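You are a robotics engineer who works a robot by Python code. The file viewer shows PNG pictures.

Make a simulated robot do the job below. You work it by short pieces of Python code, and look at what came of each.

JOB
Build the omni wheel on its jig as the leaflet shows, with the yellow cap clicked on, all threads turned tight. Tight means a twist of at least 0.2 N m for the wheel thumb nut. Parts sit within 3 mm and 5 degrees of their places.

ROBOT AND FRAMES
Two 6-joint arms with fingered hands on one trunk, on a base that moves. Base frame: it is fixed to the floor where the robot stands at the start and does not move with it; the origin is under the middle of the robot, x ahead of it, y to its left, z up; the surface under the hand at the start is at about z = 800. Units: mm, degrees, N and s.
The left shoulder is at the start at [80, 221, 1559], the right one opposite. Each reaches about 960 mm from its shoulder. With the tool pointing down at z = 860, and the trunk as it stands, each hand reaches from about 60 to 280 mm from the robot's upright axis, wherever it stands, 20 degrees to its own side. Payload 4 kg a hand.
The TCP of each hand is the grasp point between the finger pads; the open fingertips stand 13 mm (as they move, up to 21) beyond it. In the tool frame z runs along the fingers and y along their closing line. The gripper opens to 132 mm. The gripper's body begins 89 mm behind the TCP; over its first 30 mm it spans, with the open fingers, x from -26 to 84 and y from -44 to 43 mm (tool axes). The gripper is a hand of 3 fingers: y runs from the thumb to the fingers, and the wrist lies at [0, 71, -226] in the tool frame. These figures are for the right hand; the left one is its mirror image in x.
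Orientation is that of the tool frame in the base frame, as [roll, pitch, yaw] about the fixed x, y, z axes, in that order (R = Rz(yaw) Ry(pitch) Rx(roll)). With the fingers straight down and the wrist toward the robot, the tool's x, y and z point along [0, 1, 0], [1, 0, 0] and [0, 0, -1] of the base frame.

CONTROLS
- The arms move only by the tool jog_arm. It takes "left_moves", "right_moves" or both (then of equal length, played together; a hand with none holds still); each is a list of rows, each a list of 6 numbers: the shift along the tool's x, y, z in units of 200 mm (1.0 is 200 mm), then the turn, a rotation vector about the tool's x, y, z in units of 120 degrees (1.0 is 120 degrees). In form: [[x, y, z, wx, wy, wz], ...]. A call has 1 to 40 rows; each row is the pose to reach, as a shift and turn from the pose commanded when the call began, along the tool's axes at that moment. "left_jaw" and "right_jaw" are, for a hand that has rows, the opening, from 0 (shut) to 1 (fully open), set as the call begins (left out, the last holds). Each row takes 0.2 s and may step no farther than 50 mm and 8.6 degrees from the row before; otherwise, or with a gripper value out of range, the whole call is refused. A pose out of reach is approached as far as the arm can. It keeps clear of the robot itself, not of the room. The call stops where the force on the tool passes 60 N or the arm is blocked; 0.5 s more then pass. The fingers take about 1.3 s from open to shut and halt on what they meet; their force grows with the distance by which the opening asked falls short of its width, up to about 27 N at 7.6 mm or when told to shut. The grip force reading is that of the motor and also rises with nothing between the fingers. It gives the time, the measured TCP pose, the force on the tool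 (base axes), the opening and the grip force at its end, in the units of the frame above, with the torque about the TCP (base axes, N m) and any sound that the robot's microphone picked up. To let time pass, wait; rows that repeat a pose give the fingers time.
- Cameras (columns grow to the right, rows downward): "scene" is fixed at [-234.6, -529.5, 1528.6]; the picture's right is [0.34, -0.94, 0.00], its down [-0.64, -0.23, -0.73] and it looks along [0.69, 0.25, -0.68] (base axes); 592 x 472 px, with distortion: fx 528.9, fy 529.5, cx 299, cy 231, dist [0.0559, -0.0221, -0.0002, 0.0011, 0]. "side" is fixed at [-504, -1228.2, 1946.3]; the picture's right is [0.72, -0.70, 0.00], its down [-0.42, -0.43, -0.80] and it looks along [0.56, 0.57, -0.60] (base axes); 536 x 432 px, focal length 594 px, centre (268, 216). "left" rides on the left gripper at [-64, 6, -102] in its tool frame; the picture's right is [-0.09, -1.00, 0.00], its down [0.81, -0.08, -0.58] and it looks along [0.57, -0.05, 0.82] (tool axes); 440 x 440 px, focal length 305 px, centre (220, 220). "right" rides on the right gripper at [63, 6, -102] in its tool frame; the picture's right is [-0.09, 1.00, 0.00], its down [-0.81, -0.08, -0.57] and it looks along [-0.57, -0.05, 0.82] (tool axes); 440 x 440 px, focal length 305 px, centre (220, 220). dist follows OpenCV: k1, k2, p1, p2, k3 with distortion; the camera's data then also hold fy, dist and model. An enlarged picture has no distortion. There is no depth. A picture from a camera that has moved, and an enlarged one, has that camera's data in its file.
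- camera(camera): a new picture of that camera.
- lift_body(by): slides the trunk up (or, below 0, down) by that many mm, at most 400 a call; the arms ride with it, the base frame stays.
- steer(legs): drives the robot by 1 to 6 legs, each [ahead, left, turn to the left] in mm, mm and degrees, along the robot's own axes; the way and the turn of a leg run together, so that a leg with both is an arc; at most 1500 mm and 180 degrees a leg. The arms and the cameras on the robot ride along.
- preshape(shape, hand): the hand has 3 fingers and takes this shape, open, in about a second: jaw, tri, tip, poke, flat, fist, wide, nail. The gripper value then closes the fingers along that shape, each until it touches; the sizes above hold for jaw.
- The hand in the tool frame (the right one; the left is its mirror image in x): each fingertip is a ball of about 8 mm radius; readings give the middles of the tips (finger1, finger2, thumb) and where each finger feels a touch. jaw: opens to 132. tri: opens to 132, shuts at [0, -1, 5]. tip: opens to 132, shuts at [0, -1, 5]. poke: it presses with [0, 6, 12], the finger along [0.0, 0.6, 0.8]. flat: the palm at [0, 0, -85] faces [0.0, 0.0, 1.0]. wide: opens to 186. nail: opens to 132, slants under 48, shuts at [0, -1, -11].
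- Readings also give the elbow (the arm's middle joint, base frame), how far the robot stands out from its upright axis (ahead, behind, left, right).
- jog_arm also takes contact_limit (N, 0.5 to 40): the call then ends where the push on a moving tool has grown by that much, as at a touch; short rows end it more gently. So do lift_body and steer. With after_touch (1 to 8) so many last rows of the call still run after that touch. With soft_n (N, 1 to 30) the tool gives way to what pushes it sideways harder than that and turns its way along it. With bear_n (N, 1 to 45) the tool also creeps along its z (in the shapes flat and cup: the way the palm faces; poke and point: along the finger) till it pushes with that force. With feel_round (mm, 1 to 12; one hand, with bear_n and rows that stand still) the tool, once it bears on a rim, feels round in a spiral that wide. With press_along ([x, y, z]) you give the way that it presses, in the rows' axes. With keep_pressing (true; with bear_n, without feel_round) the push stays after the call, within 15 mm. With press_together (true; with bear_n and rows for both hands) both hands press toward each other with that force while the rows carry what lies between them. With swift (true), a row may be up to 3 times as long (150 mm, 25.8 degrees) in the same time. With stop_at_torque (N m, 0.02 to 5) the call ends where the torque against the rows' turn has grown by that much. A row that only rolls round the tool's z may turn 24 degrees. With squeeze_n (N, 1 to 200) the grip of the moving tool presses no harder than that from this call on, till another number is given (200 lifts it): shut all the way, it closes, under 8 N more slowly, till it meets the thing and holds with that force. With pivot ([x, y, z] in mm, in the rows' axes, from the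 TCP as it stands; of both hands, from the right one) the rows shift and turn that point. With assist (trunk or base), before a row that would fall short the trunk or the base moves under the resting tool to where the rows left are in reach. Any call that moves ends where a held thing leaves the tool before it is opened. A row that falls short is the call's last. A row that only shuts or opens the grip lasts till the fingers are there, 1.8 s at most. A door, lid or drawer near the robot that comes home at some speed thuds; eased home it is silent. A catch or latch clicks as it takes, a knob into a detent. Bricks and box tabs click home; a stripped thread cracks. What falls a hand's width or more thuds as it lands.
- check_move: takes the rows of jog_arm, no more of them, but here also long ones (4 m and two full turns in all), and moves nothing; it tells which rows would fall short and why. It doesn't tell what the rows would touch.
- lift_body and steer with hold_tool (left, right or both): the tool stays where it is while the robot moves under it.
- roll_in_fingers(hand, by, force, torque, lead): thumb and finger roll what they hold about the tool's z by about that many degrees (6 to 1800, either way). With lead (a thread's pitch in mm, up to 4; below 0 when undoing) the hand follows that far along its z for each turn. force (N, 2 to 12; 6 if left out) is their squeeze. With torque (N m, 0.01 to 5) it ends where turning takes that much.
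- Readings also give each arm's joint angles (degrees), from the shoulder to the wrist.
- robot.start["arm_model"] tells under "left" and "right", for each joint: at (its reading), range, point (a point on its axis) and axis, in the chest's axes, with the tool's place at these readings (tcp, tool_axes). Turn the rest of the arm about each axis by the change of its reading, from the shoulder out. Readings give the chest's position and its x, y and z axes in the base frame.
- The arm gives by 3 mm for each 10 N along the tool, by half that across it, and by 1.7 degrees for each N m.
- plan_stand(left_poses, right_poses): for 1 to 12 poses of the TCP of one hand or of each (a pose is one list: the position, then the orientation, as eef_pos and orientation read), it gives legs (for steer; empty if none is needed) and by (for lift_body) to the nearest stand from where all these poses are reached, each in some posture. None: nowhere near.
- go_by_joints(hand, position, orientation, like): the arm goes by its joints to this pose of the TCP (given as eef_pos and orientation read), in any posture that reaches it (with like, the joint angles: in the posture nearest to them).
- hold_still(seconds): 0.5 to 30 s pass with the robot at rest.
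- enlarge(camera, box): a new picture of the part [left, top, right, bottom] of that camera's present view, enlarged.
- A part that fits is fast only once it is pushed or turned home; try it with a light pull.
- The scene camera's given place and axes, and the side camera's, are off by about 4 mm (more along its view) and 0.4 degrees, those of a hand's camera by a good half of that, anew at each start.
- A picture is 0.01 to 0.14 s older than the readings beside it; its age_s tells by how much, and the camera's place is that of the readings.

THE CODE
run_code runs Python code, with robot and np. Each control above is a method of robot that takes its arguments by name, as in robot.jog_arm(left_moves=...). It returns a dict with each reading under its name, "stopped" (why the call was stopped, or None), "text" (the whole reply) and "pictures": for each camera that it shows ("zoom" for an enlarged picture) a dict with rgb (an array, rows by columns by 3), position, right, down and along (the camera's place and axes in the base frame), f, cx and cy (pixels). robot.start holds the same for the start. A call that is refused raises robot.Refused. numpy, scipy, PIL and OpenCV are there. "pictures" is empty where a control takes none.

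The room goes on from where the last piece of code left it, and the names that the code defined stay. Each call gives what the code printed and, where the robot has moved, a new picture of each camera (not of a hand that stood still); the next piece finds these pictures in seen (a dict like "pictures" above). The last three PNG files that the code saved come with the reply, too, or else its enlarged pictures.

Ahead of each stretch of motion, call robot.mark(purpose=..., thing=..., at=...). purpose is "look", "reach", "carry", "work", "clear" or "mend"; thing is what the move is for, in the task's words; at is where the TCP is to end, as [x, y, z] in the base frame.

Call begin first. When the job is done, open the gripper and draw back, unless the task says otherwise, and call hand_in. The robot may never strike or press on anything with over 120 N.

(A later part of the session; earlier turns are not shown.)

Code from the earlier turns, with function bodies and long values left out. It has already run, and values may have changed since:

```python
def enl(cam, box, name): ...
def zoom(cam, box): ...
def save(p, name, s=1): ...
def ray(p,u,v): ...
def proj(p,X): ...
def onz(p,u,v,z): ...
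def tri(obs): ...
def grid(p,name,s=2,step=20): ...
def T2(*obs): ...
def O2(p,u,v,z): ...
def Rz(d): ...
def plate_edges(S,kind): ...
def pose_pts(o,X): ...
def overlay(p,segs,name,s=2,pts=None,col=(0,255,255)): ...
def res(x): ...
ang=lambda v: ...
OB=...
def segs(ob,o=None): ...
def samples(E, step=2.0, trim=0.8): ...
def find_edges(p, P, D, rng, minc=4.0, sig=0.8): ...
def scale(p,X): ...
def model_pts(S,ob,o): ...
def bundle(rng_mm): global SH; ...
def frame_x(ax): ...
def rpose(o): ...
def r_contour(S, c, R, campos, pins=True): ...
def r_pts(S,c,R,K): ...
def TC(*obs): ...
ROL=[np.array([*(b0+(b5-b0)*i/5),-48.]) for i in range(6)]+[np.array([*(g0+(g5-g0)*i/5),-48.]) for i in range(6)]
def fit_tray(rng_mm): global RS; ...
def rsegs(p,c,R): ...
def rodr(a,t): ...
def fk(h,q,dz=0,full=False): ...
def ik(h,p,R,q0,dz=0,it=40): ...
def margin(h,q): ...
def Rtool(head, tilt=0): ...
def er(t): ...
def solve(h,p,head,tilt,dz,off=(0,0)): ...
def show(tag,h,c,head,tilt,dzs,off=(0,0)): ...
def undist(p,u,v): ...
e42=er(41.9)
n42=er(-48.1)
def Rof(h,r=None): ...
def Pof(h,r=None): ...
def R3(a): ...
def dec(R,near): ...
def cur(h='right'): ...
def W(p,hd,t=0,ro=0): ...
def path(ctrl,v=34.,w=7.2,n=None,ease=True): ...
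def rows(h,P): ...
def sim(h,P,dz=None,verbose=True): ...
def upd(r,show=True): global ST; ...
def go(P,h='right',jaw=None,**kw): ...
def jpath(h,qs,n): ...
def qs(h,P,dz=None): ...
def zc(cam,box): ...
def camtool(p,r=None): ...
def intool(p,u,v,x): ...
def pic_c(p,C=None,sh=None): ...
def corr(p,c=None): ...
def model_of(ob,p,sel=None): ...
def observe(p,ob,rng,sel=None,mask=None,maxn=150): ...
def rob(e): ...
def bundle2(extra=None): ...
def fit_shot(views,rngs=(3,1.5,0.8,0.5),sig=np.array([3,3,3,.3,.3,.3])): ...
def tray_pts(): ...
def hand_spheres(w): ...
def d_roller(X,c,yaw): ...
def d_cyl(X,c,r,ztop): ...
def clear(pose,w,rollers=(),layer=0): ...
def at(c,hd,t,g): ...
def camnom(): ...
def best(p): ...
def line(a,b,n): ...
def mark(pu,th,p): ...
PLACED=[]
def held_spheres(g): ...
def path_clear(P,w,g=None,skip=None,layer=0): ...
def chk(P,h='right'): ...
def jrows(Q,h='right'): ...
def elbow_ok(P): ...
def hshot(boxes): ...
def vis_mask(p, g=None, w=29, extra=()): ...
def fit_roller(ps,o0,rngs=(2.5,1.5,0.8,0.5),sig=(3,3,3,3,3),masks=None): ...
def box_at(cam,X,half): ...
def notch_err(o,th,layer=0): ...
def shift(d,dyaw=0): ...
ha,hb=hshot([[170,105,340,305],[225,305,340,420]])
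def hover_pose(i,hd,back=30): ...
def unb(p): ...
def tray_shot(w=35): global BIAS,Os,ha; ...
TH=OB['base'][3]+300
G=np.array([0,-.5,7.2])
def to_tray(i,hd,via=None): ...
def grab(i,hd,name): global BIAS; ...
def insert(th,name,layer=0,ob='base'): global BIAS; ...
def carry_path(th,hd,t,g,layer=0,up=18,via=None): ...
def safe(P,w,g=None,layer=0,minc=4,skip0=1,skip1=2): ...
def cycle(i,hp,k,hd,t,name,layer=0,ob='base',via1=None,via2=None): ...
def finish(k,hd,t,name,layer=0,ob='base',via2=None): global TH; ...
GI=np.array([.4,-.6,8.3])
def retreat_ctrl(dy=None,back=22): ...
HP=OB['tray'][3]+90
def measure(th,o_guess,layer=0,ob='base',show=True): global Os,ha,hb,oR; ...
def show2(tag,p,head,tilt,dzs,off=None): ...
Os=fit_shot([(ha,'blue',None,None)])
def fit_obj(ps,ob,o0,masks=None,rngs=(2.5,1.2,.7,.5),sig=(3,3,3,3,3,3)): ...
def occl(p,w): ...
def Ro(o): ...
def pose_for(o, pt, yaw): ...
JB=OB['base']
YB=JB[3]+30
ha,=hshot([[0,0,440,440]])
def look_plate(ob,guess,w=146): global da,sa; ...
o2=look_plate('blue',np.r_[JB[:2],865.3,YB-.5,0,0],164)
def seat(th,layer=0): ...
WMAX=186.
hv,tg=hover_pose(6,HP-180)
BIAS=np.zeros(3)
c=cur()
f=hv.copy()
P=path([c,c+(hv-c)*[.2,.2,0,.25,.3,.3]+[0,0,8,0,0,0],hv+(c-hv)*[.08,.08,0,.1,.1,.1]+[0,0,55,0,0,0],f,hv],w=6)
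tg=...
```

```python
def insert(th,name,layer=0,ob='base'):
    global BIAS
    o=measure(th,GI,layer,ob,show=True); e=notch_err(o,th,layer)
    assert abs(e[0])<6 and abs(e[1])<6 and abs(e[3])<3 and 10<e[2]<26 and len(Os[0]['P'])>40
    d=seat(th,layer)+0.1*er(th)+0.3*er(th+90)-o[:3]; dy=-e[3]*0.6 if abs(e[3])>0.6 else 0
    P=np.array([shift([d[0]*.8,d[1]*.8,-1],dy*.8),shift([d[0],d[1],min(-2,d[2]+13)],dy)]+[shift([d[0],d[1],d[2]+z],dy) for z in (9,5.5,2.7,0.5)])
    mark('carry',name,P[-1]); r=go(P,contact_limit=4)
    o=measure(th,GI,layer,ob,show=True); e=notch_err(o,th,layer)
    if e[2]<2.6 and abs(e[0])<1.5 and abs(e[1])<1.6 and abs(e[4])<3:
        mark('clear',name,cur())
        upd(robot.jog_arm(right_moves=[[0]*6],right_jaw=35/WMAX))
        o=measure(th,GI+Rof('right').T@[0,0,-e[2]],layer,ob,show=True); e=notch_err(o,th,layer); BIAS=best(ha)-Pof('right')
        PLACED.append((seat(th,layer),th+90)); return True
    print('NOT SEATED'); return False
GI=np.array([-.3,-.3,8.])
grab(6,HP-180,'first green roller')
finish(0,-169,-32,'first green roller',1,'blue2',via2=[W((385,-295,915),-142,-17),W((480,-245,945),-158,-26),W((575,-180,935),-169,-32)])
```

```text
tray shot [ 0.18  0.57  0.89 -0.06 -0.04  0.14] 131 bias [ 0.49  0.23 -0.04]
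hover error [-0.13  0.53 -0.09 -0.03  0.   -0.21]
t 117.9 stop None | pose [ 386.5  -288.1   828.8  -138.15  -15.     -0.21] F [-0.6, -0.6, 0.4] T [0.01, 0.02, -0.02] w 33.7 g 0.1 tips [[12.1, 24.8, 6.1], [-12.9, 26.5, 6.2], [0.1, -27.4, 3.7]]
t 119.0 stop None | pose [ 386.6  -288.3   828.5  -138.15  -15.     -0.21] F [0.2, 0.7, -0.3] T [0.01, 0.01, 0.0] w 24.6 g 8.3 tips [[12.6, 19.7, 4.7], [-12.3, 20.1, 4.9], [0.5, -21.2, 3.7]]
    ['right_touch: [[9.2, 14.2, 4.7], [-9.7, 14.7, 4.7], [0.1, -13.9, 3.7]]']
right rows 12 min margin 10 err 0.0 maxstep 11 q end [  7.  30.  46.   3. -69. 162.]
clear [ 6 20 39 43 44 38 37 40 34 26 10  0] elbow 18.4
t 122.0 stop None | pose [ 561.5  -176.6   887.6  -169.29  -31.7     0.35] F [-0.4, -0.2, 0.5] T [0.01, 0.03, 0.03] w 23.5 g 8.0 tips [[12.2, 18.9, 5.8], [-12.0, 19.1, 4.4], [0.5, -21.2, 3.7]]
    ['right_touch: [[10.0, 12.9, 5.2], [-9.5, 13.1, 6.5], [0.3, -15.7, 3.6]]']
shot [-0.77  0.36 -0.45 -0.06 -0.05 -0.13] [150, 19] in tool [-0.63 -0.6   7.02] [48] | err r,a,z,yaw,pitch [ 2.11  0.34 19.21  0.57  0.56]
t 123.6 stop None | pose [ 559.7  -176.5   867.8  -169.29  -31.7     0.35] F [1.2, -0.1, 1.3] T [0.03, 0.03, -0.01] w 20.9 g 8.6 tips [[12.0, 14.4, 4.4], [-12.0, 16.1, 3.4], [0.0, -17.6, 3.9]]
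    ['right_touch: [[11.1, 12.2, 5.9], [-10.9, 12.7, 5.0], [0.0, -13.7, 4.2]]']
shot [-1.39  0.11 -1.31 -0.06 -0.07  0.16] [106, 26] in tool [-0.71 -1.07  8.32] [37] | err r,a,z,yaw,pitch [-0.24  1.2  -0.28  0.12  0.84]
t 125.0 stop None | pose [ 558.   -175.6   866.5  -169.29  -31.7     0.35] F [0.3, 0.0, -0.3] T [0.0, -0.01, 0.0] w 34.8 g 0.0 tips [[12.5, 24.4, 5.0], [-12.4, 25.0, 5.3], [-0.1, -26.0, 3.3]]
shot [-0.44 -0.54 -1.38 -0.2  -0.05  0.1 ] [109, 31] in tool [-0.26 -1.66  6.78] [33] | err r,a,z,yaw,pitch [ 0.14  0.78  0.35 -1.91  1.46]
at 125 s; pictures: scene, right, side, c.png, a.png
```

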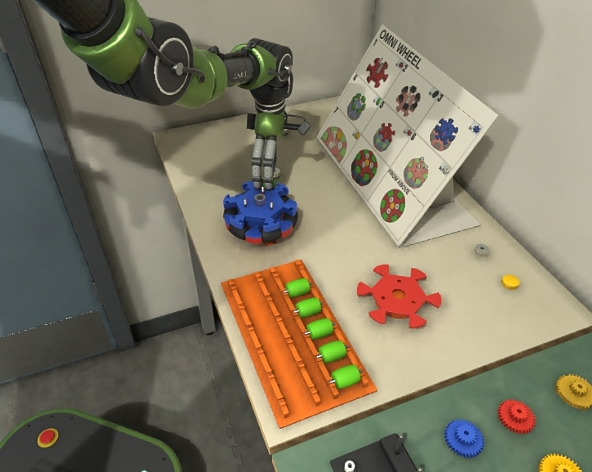

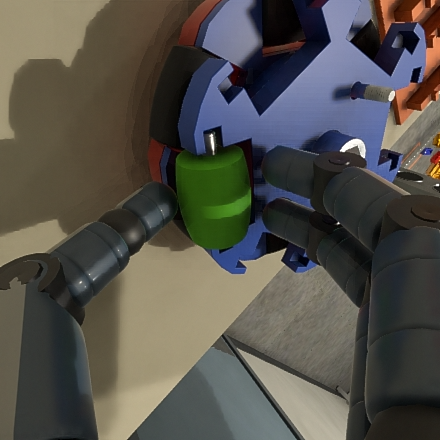

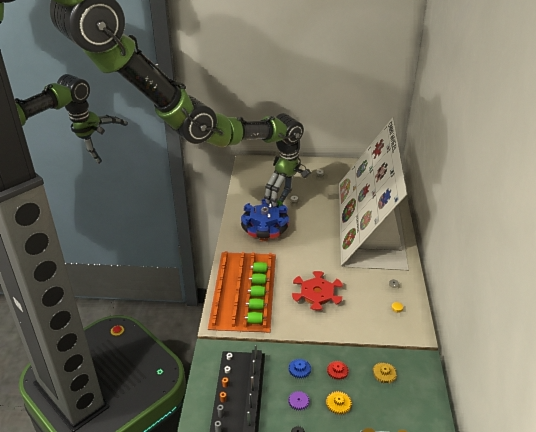

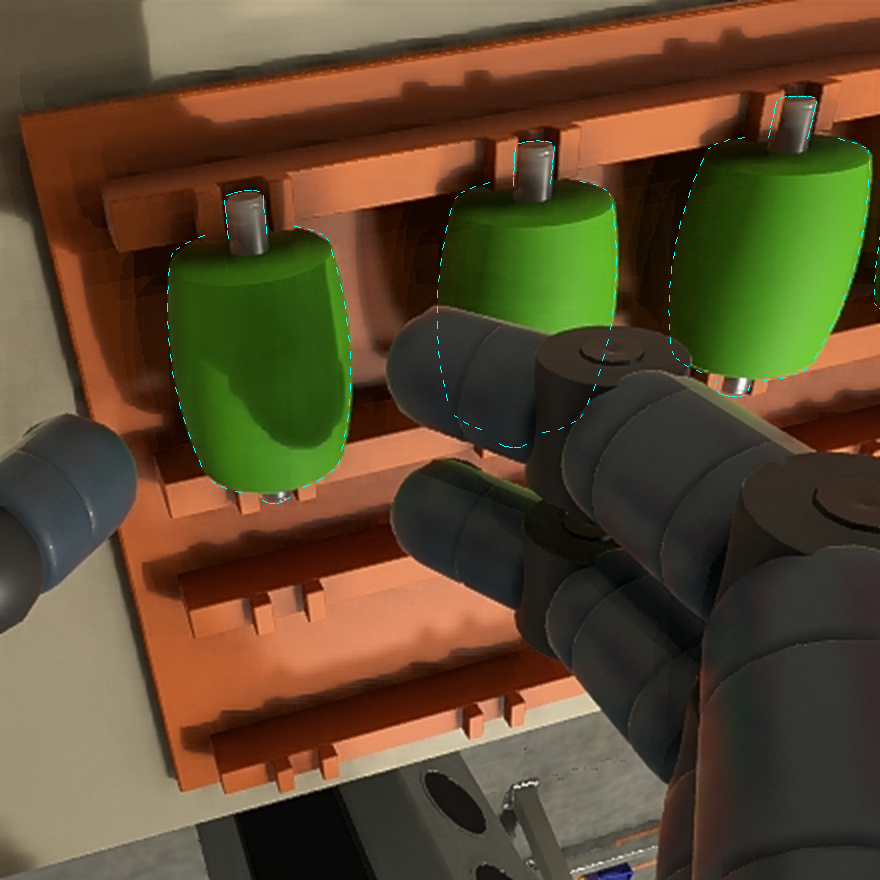

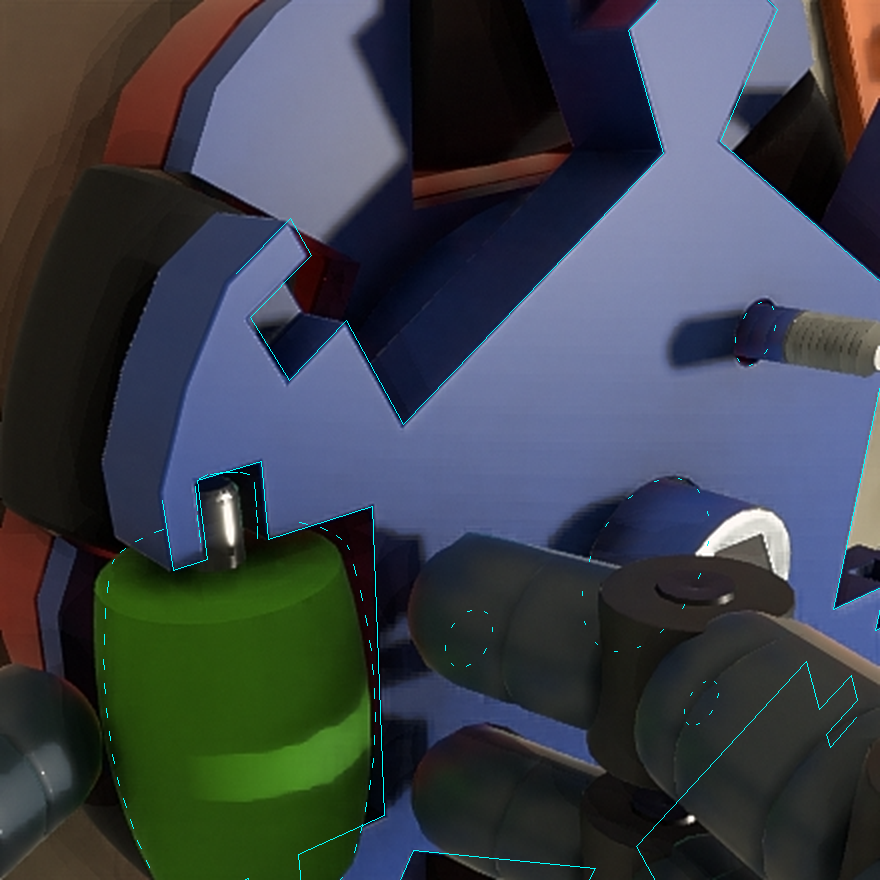

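```python
def refit(th,layer=1):
    global oR
    oR,sd,n=fit_roller([hb],np.r_[seat(th,layer)+0.3*er(th),th-90+360*np.round((ang(Rof('right')[:,0])-th+90)/360) if False else ang(Rof('right')[:,0]),0],rngs=(1.2,.7,.5),sig=(1.5,1.5,1.5,1.2,1.2))
    print('refit',notch_err(oR,th,layer),'in tool',Rof('right').T@(oR[:3]-best(ha))); overlay(hb,rsegs(hb,*rpose(oR)),'b.png')
refit(TH)
assert abs(notch_err(oR,TH,1)[2])<1.2
cycle(7,HP-180,1,-109,-32,'second green roller',1,'blue2',via1=[W((560,-215,935),-163,-28),W((450,-280,925),-150,-20)],via2=[W((370,-295,915),-134,-17),W((460,-190,945),-118,-26),W((525,-118,935),-109,-32)])
refit(TH)
```

```text
refit [0.83 0.76 0.43 0.33 0.56] in tool [-0.24 -2.21  6.35]
right rows 12 min margin 10 err 0.0 maxstep 11 q end [ 39.  -4.  88.  25. -81.  95.]
clear [ 4 10 24 35 42 35 34 34 43 41 24 17] elbow 16.7
t 127.9 stop None | pose [ 356.3  -315.1   857.7  -138.25  -15.     -0.21] F [0.5, -0.2, 0.4] T [0.02, -0.02, 0.01] w 36.1 g 0.1 tips [[12.5, 24.4, 5.0], [-12.4, 25.0, 5.3], [-0.1, -26.6, 4.5]]
tray shot [ 0.97 -0.63  1.56 -0.04 -0.02  0.17] 136 bias [ 0.91  0.22 -0.08]
hover error [-0.18  0.27  0.56 -0.13  0.   -0.21]
t 129.9 stop None | pose [ 351.4 -319.4  828.3 -137.9  -15.3   -0. ] F [0.7, 0.8, 0.0] T [0.05, -0.01, 0.0] w 36.1 g 0.1 tips [[12.5, 24.4, 5.0], [-12.4, 25.0, 5.3], [-0.1, -26.6, 4.5]]
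t 131.2 stop None | pose [ 351.9 -319.1  828.3 -137.9  -15.3   -0. ] F [0.3, 0.8, 0.1] T [0.03, -0.01, -0.02] w 25.5 g 8.3 tips [[12.1, 19.7, 5.2], [-11.6, 21.2, 4.7], [0.1, -19.8, 3.7]]
    ['right_touch: [[10.3, 13.8, 6.1], [-9.1, 13.9, 7.1], [0.2, -14.6, 5.6]]']
right rows 13 min margin 23 err 0.0 maxstep 7 q end [ -3.  13.  72.   7. -82. 112.]
clear [10 29 56 53 45 44 47 35 35 39 31 10  0] elbow 16.3
t 134.4 stop None | pose [ 518.7 -128.2  886.5 -109.6  -31.9    0. ] F [-0.2, 0.1, -0.8] T [-0.01, 0.0, 0.0] w 24.9 g 8.1 tips [[12.1, 19.7, 5.2], [-11.6, 21.2, 4.7], [0.1, -19.8, 3.7]]
    ['right_touch: [[9.6, 14.8, 5.4], [-10.3, 13.5, 5.6], [0.1, -13.9, 4.6]]']
shot [-0.28 -1.24 -1.11 -0.22 -0.12  0.25] [150, 16] in tool [0.78 0.01 7.61] [51] | err r,a,z,yaw,pitch [-0.84 -1.28 18.88 -0.1   0.42]
t 136.2 stop None | pose [ 518.1 -126.6  867.8 -109.5  -31.9    0. ] F [-0.5, -0.2, -0.5] T [0.0, 0.01, 0.0] w 25.5 g 7.7 tips [[12.1, 19.7, 5.2], [-11.6, 21.2, 4.7], [0.1, -19.8, 3.7]]
    ['right_touch: [[10.4, 14.5, 5.8], [-10.5, 14.2, 5.5], [0.0, -14.2, 4.7]]']
shot [ 0.56 -0.72 -1.16 -0.24 -0.15  0.06] [101, 29] in tool [ 0.76 -0.07  7.44] [39] | err r,a,z,yaw,pitch [-0.62 -0.54 -0.28 -0.31  0.12]
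t 137.4 stop None | pose [ 518.3 -126.6  868.  -109.6  -31.9    0. ] F [-0.6, -0.1, 0.0] T [-0.01, 0.04, 0.01] w 33.8 g 0.1 tips [[12.2, 24.8, 4.2], [-12.3, 25.1, 5.4], [-0.5, -25.8, 4.0]]
shot [ 0.42 -0.78 -1.15 -0.23 -0.14  0.06] [101, 30] in tool [1.17 0.01 7.28] [41] | err r,a,z,yaw,pitch [-0.39 -1.12  0.11  0.01  0.11]
refit [-0.22 -0.97  0.4  -0.07  0.05] in tool [1.02 0.02 6.94]
at 137 s; pictures: scene, right, side, c.png, a.png, b.png
```

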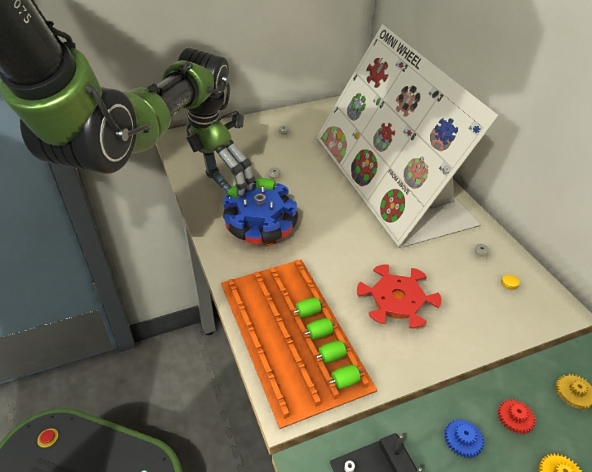

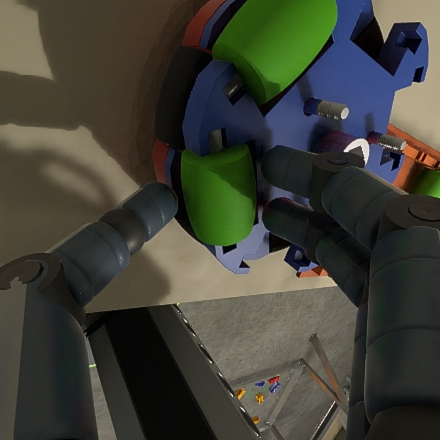

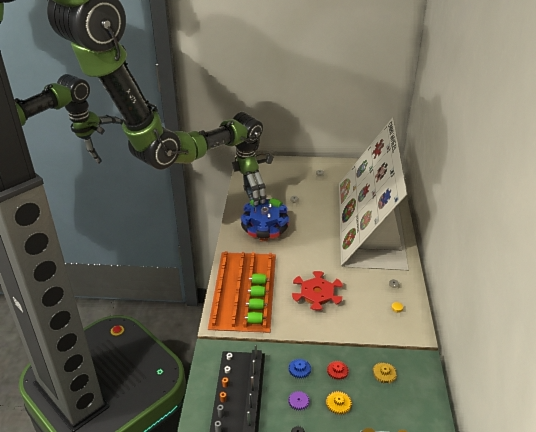

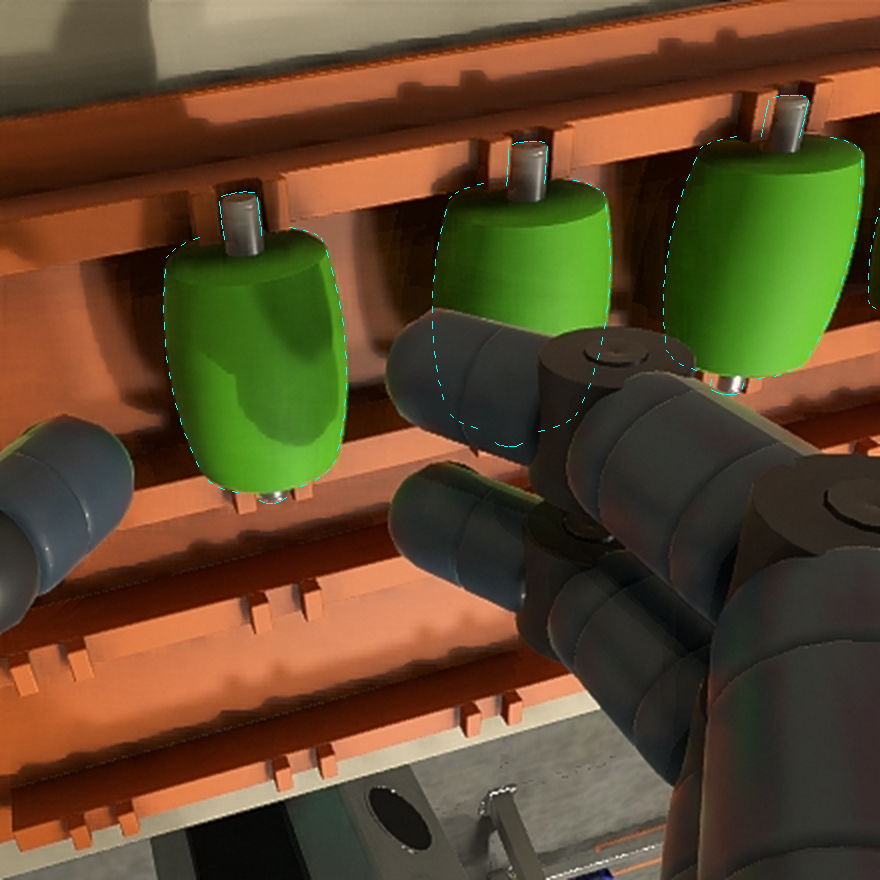

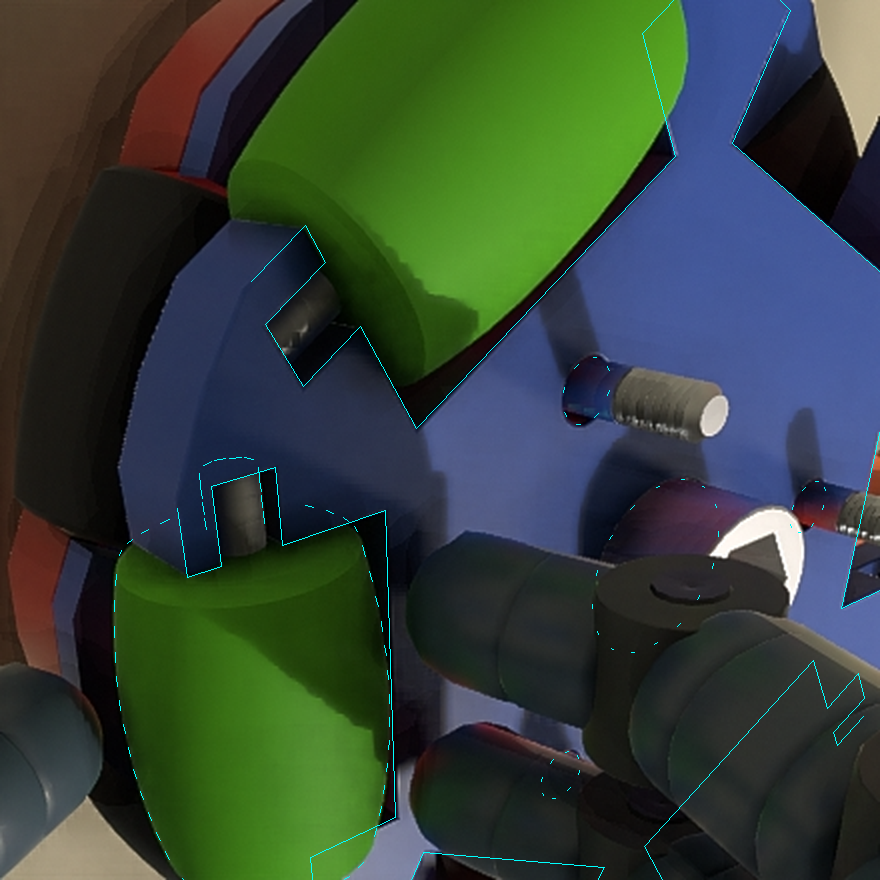

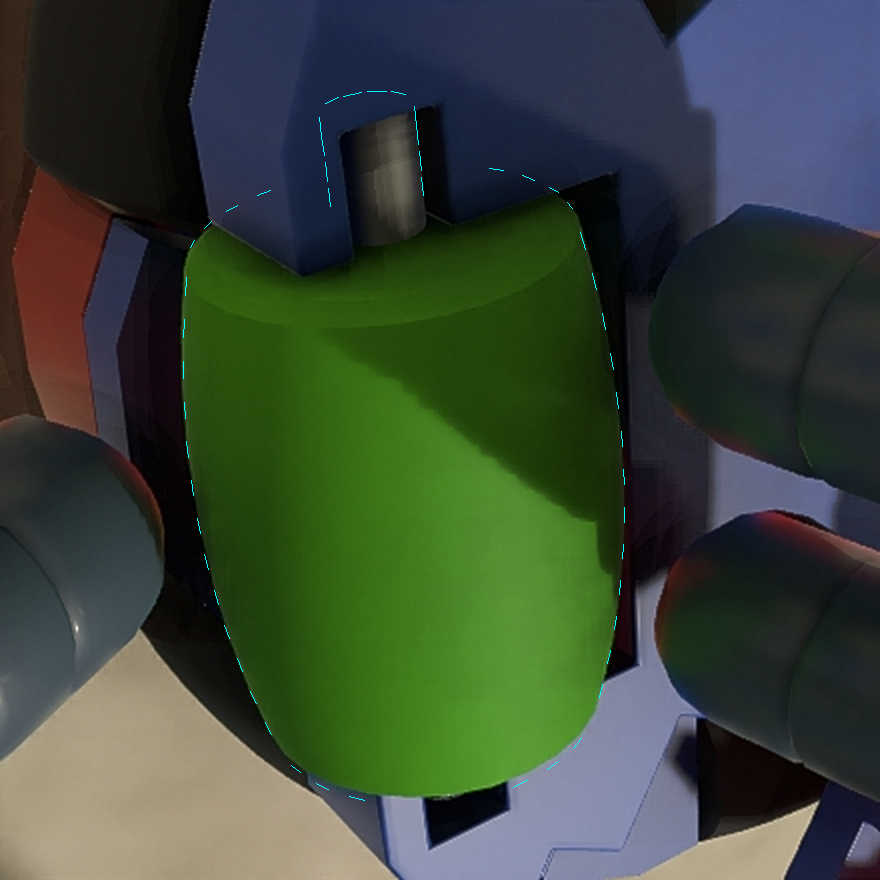

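```python
cycle(8,HP-180,2,-49,-32,'third green roller',1,'blue2',via1=[W((490,-150,945),-114,-28),W((400,-260,925),-128,-20)],via2=[W((335,-320,900),-125,-17),W((385,-210,925),-80,-26),W((445,-130,930),-49.4,-32)])
refit(TH)
```

```text
right rows 13 min margin 23 err 0.0 maxstep 9 q end [ 47.  -5.  90.  25. -85.  89.]
clear [ 5 13 24 38 31 40 40 42 57 65 42 26 18] elbow 15.3
t 140.9 stop None | pose [ 320.5  -348.5   855.9  -137.87  -15.1    -0.1 ] F [0.1, -1.0, 0.5] T [0.01, -0.02, -0.06] w 34.0 g 0.1 tips [[12.2, 24.8, 4.2], [-12.3, 25.1, 5.4], [-0.5, -25.8, 4.0]]
tray shot [-0.91  1.26  0.28 -0.08 -0.05  0.13] 135 bias [0.31 0.75 0.36]
hover error [-0.85 -0.55 -0.8   0.24 -0.1  -0.1 ]
t 142.7 stop None | pose [ 316.7  -350.2   828.   -138.23  -14.6     0.1 ] F [0.0, 0.9, 0.3] T [0.01, 0.02, 0.0] w 34.0 g 0.1 tips [[12.2, 24.8, 4.2], [-12.3, 25.1, 5.4], [-0.5, -25.8, 4.0]]
t 143.7 stop None | pose [ 316.1  -351.5   827.9  -138.23  -14.6     0.1 ] F [0.3, -1.2, -0.4] T [-0.01, 0.02, -0.01] w 25.3 g 8.0 tips [[11.5, 21.3, 5.5], [-11.6, 20.8, 5.2], [-0.3, -19.7, 3.7]]
    ['right_touch: [[9.2, 15.6, 6.5], [-9.7, 15.1, 6.2], [0.4, -13.2, 4.1]]']
right rows 17 min margin 14 err 0.0 maxstep 5 q end [ -1.  -6.  95.   6. -93.  50.]
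clear [10 29 53 64 72 75 71 64 55 48 43 42 41 39 28  9  0] elbow 10.7
t 147.6 stop None | pose [ 456.7  -138.1   886.6   -49.57  -32.3    -0.24] F [0.0, 0.6, 0.1] T [0.01, 0.01, -0.01] w 24.4 g 7.9 tips [[11.5, 21.3, 5.5], [-11.6, 20.8, 5.2], [-0.3, -19.7, 3.7]]
    ['right_touch: [[9.9, 14.5, 5.4], [-10.4, 15.1, 5.6], [0.9, -13.4, 5.3]]']
shot [ 1.15 -1.53 -0.6  -0.17 -0.21  0.19] [137, 16] in tool [0.29 1.17 7.66] [50] | err r,a,z,yaw,pitch [ 0.1  -3.09 19.45  0.43 -0.13]
t 149.3 stop None | pose [ 454.8  -141.2   866.8   -49.67  -32.3    -0.24] F [0.2, -0.1, -0.6] T [0.03, -0.03, 0.01] w 24.4 g 8.5 tips [[11.5, 21.3, 5.5], [-11.6, 20.8, 5.2], [-0.3, -19.7, 3.7]]
    ['right_touch: [[10.2, 15.0, 5.6], [-9.9, 14.8, 5.8], [-0.2, -13.0, 4.8]]']
shot [-0.2  -1.79  0.12 -0.14 -0.13  0.24] [103, 29] in tool [0.44 0.99 7.73] [41] | err r,a,z,yaw,pitch [-0.62  0.48 -0.2   0.2   0.  ]
t 150.2 stop None | pose [ 453.7  -140.6   866.9   -49.64  -32.3    -0.12] F [0.1, -0.1, -0.4] T [0.0, 0.0, 0.02] w 34.3 g 0.0 tips [[12.5, 25.6, 4.7], [-12.8, 25.8, 4.5], [-0.3, -26.9, 3.9]]
shot [-0.21 -0.75 -1.39 -0.12 -0.18  0.27] [100, 28] in tool [0.93 0.54 6.55] [43] | err r,a,z,yaw,pitch [ 0.2   0.24 -0.19  0.15 -0.04]
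refit [ 0.28  0.1  -0.06  0.2   0.06] in tool [1.07 0.54 6.4 ]
at 150 s; pictures: scene, right, side, c.png, a.png, b.png
```

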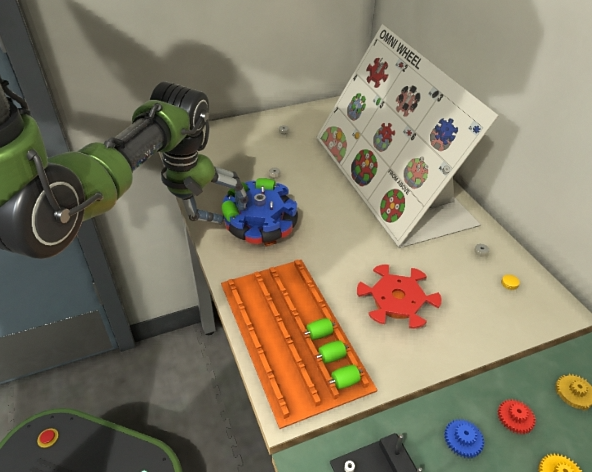

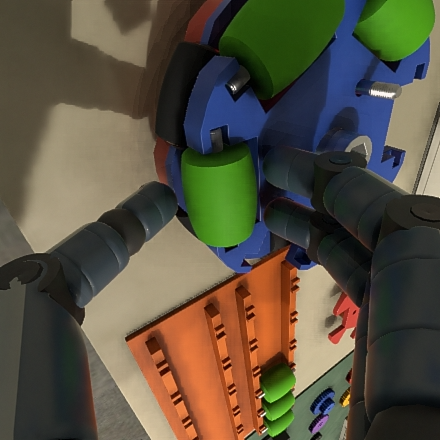

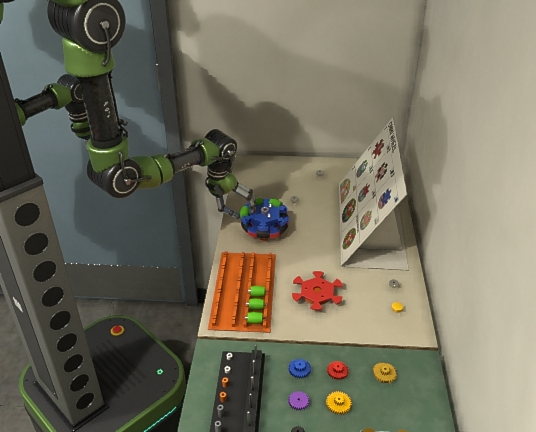

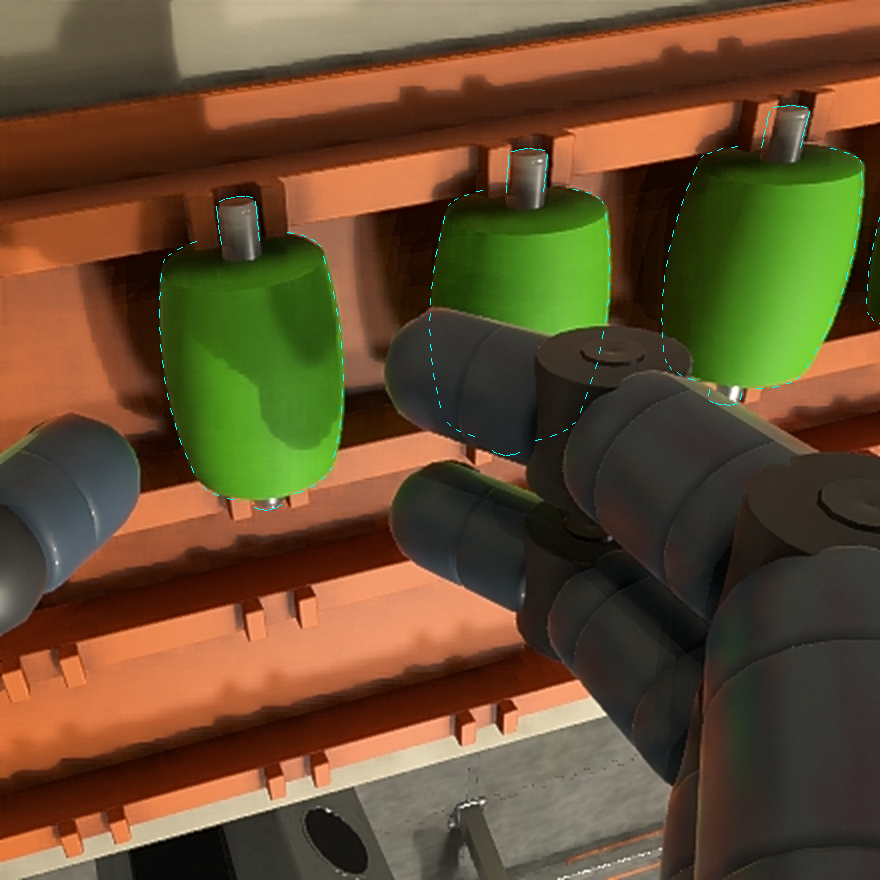

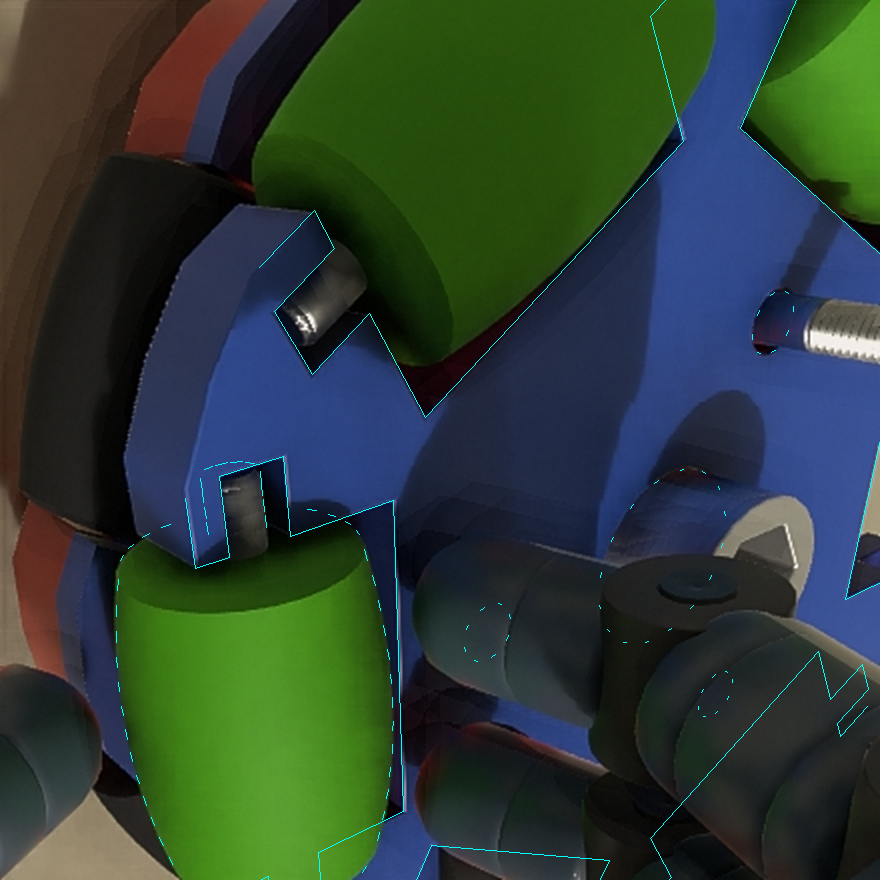

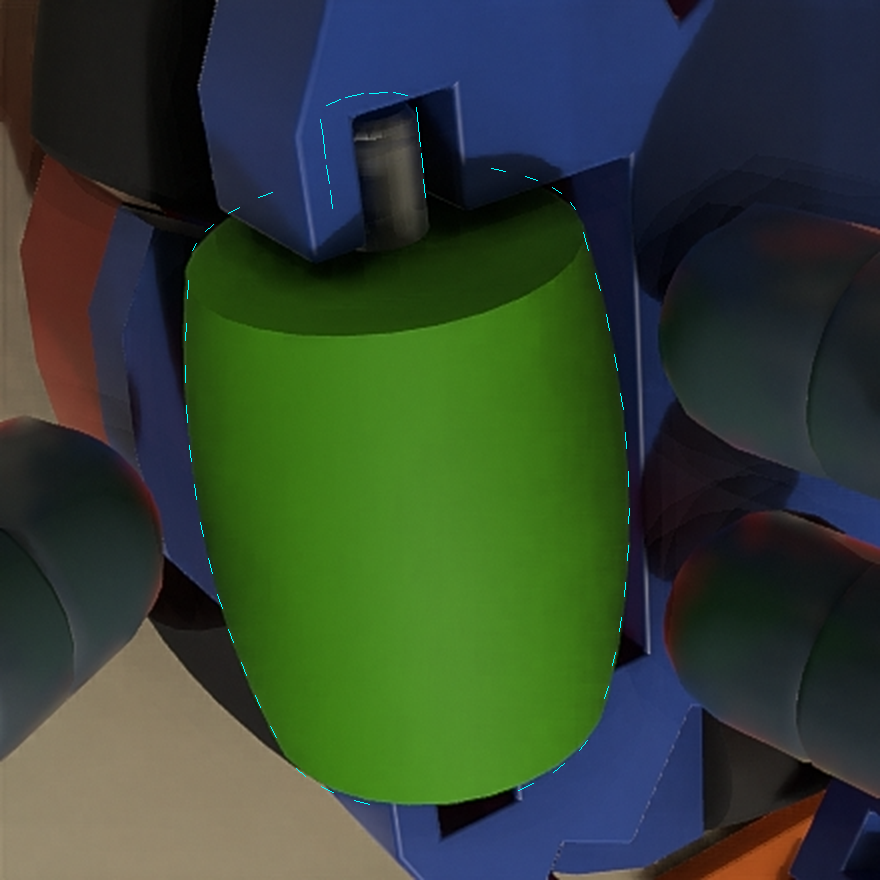

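```python
sa=zc('scene',[330,396,424,472]); da=zc('side',[205,325,285,390]); save(sa,'a.png',2); save(da,'b.png',2)
tg=at(ROL[11][:3],HP,-15,G); S=hand_spheres(35); X=S[:,:3]@R3(tg[3:]).T+tg[:3]
j=np.argsort(X@e42-S[:,3])[:6]; print(np.c_[X[j]@e42,X[j]@n42,X[j,2],S[j,3]])
```

```text
[[-206.93  473.19  858.6    12.  ]
 [-206.93  473.19  858.6    12.  ]
 [-204.65  473.19  865.57   12.  ]
 [-203.67  473.19  854.74   11.64]
 [-202.38  473.19  872.54   12.  ]
 [-200.1   473.19  879.51   12.  ]]
at 150 s; pictures: a.png, b.png
```

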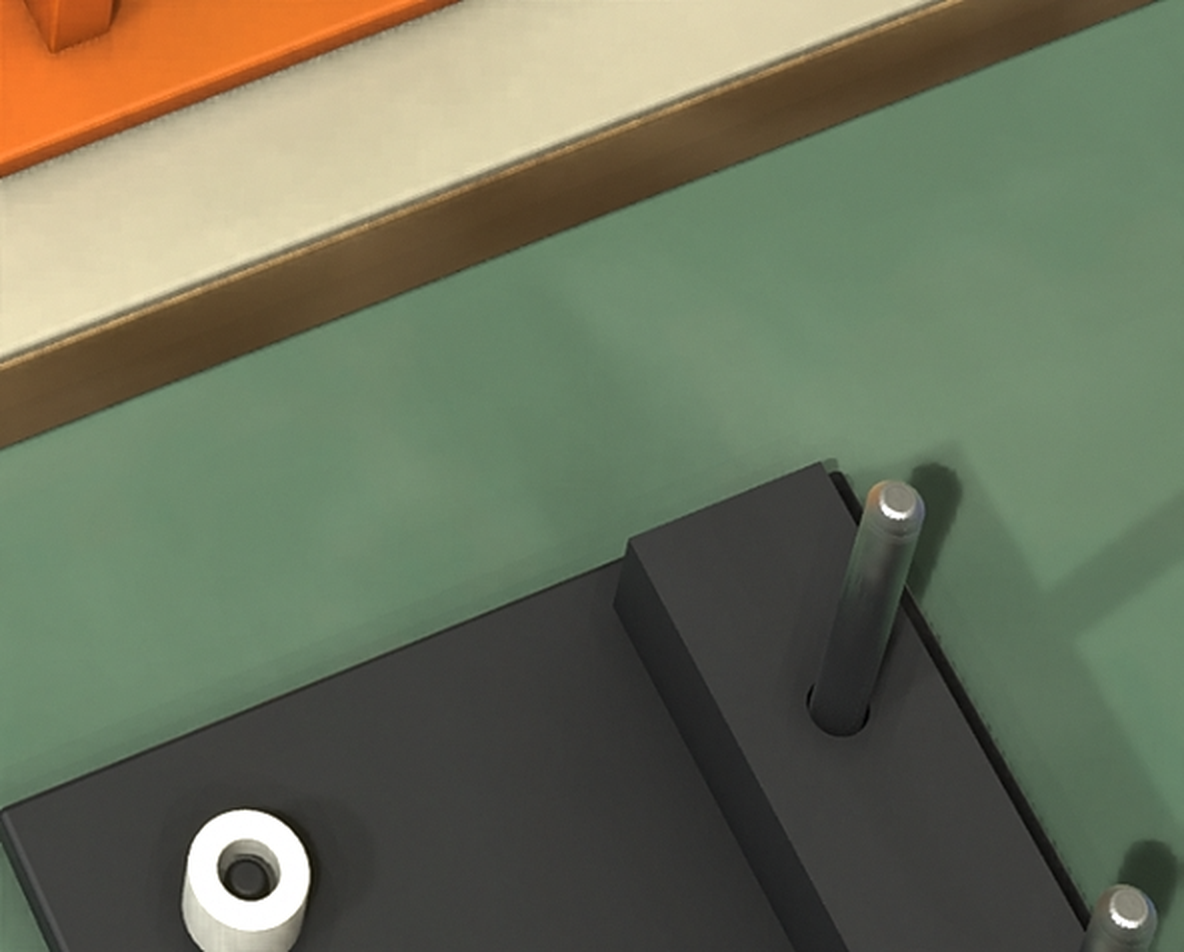

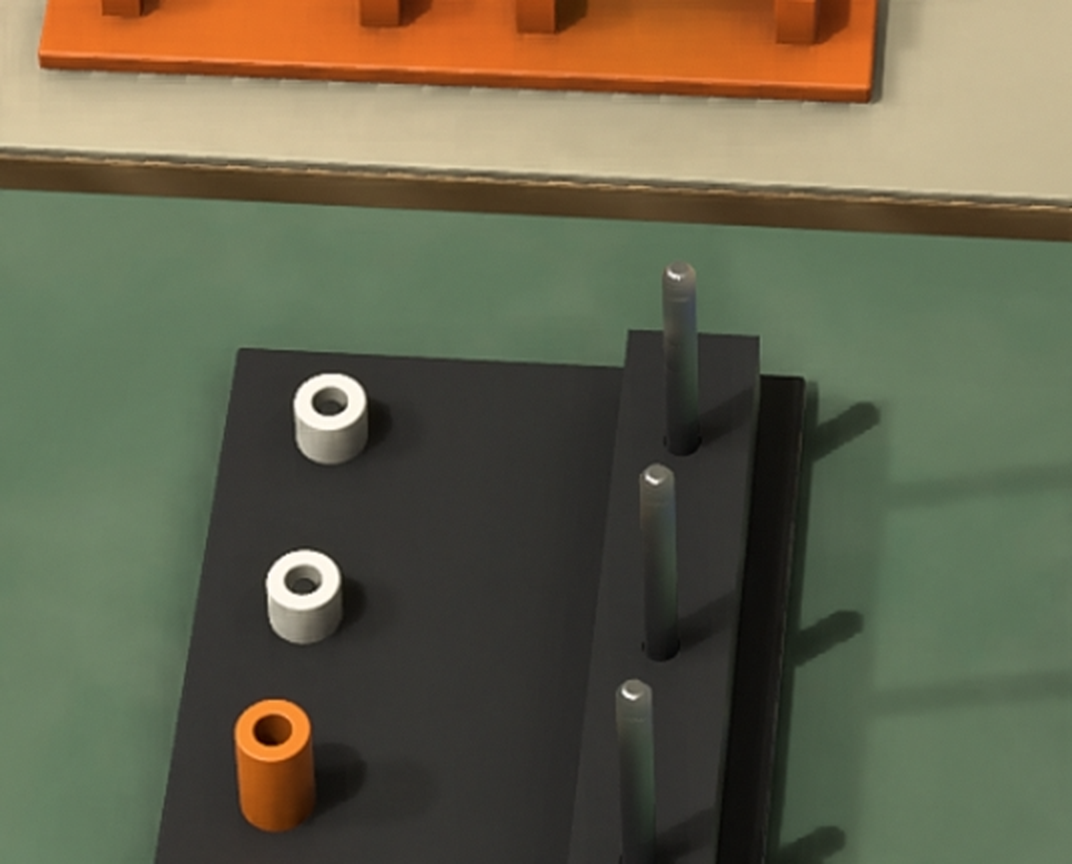

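```python
pg=TC((sa,897,497),(da,679,271)); print(pg,pg@e42,pg@n42)
assert pg@e42<-245 or pg[2]<830
cycle(11,HP,3,11,-32,'fourth green roller',1,'blue2',via1=[W((390,-200,925),-28,-30),W((300,-350,915),15,-22)],via2=[W((240,-420,900),38,-18),W((350,-290,925),22,-28),W((425,-205,930),10.6,-32)])
refit(TH)
```

```text
[ 120.82 -547.1   868.31] -275.4397818314152 487.9031998576039
right rows 18 min margin 9 err 0.0 maxstep 13 q end [  70.   -1.   85.  -24.  -76. -108.]
clear [ 4 16 29 42 52 59 65 76 90 89 72 57 53 45 38 29 26 18] elbow 4.8
t 154.4 stop None | pose [ 201.7  -455.6   859.5    42.22  -14.9     0.31] F [0.0, 0.4, -0.8] T [0.0, 0.03, 0.01] w 34.8 g 0.0 tips [[11.6, 24.8, 5.5], [-12.4, 24.6, 4.9], [-0.3, -26.9, 3.9]]
tray shot [ 1.29 -0.24 -1.48 -0.04 -0.07  0.01] 129 bias [-0.49 -0.37  0.14]
hover error [ 0.37 -0.42  2.59  0.33  0.1   0.31]
t 156.4 stop None | pose [ 205.9  -451.8   825.9    41.98  -15.     -0.31] F [-0.8, -0.6, 0.4] T [0.01, -0.03, 0.0] w 34.8 g 0.0 tips [[11.6, 24.8, 5.5], [-12.4, 24.6, 4.9], [-0.3, -26.9, 3.9]]
    ['right_touch: [-, -, [4.8, -28.2, 15.2]]']
t 157.6 stop None | pose [ 206.   -449.8   825.6    41.93  -15.1    -0.1 ] F [-0.2, -1.5, 0.5] T [0.03, 0.01, 0.03] w 24.4 g 7.6 tips [[12.6, 19.0, 5.0], [-11.2, 20.8, 5.0], [0.3, -19.2, 3.9]]
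    ['right_touch: [[10.3, 14.4, 5.9], [-10.3, 15.2, 5.3], [-0.4, -14.4, 5.6]]']
right rows 14 min margin 13 err 0.0 maxstep 10 q end [ 21. -10.  98.  -4. -95. -31.]
clear [ 8 19 24 38 46 57 73 93 86 63 45 31  9 -1] elbow 9.2
t 161.0 stop None | pose [ 435.7  -200.6   886.5    10.34  -32.1     0.12] F [0.0, 0.2, 0.9] T [0.0, 0.01, 0.02] w 24.3 g 8.6 tips [[12.6, 19.0, 5.0], [-11.2, 20.8, 5.0], [0.3, -19.2, 3.9]]
    ['right_touch: [[10.1, 13.9, 5.2], [-10.1, 15.6, 5.0], [-0.3, -14.2, 3.9]]']
shot [ 0.9  -2.08 -0.39 -0.17 -0.27  0.16] [127, 20] in tool [-1.28  0.19  5.03] [50] | err r,a,z,yaw,pitch [-1.34  1.53 21.6  -0.19 -0.09]
t 162.6 stop None | pose [ 434.4  -200.2   866.6    10.27  -32.1     0.24] F [0.5, 1.3, 4.2] T [0.03, -0.04, 0.01] w 24.8 g 8.1 tips [[12.6, 19.0, 5.0], [-11.2, 20.8, 5.0], [0.3, -19.2, 3.9]]
    ['right_touch: [[9.7, 16.5, 7.6], [-11.3, 14.9, 6.0], [0.1, -14.2, 4.1]]']
shot [ 0.52 -0.48  0.13 -0.18 -0.2   0.17] [97, 32] in tool [-0.06  0.23  6.73] [37] | err r,a,z,yaw,pitch [-0.56 -0.63 -0.31 -0.95  0.01]
t 163.7 stop None | pose [ 435.3  -199.1   864.4    10.34  -32.      0.12] F [-0.4, -1.3, 1.1] T [0.04, -0.01, 0.02] w 35.1 g 0.1 tips [[12.3, 25.4, 4.6], [-12.2, 25.3, 5.2], [0.3, -26.4, 3.8]]
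shot [ 1.31 -0.85  0.36 -0.13 -0.09  0.2 ] [90, 33] in tool [-0.35  0.42  3.94] [35] | err r,a,z,yaw,pitch [ 0.45 -0.67 -0.04 -0.66 -0.91]
refit [ 0.45  0.25 -0.01 -0.    0.25] in tool [-1.27  0.44  3.92]
at 164 s; pictures: scene, right, side, c.png, a.png, b.png
```

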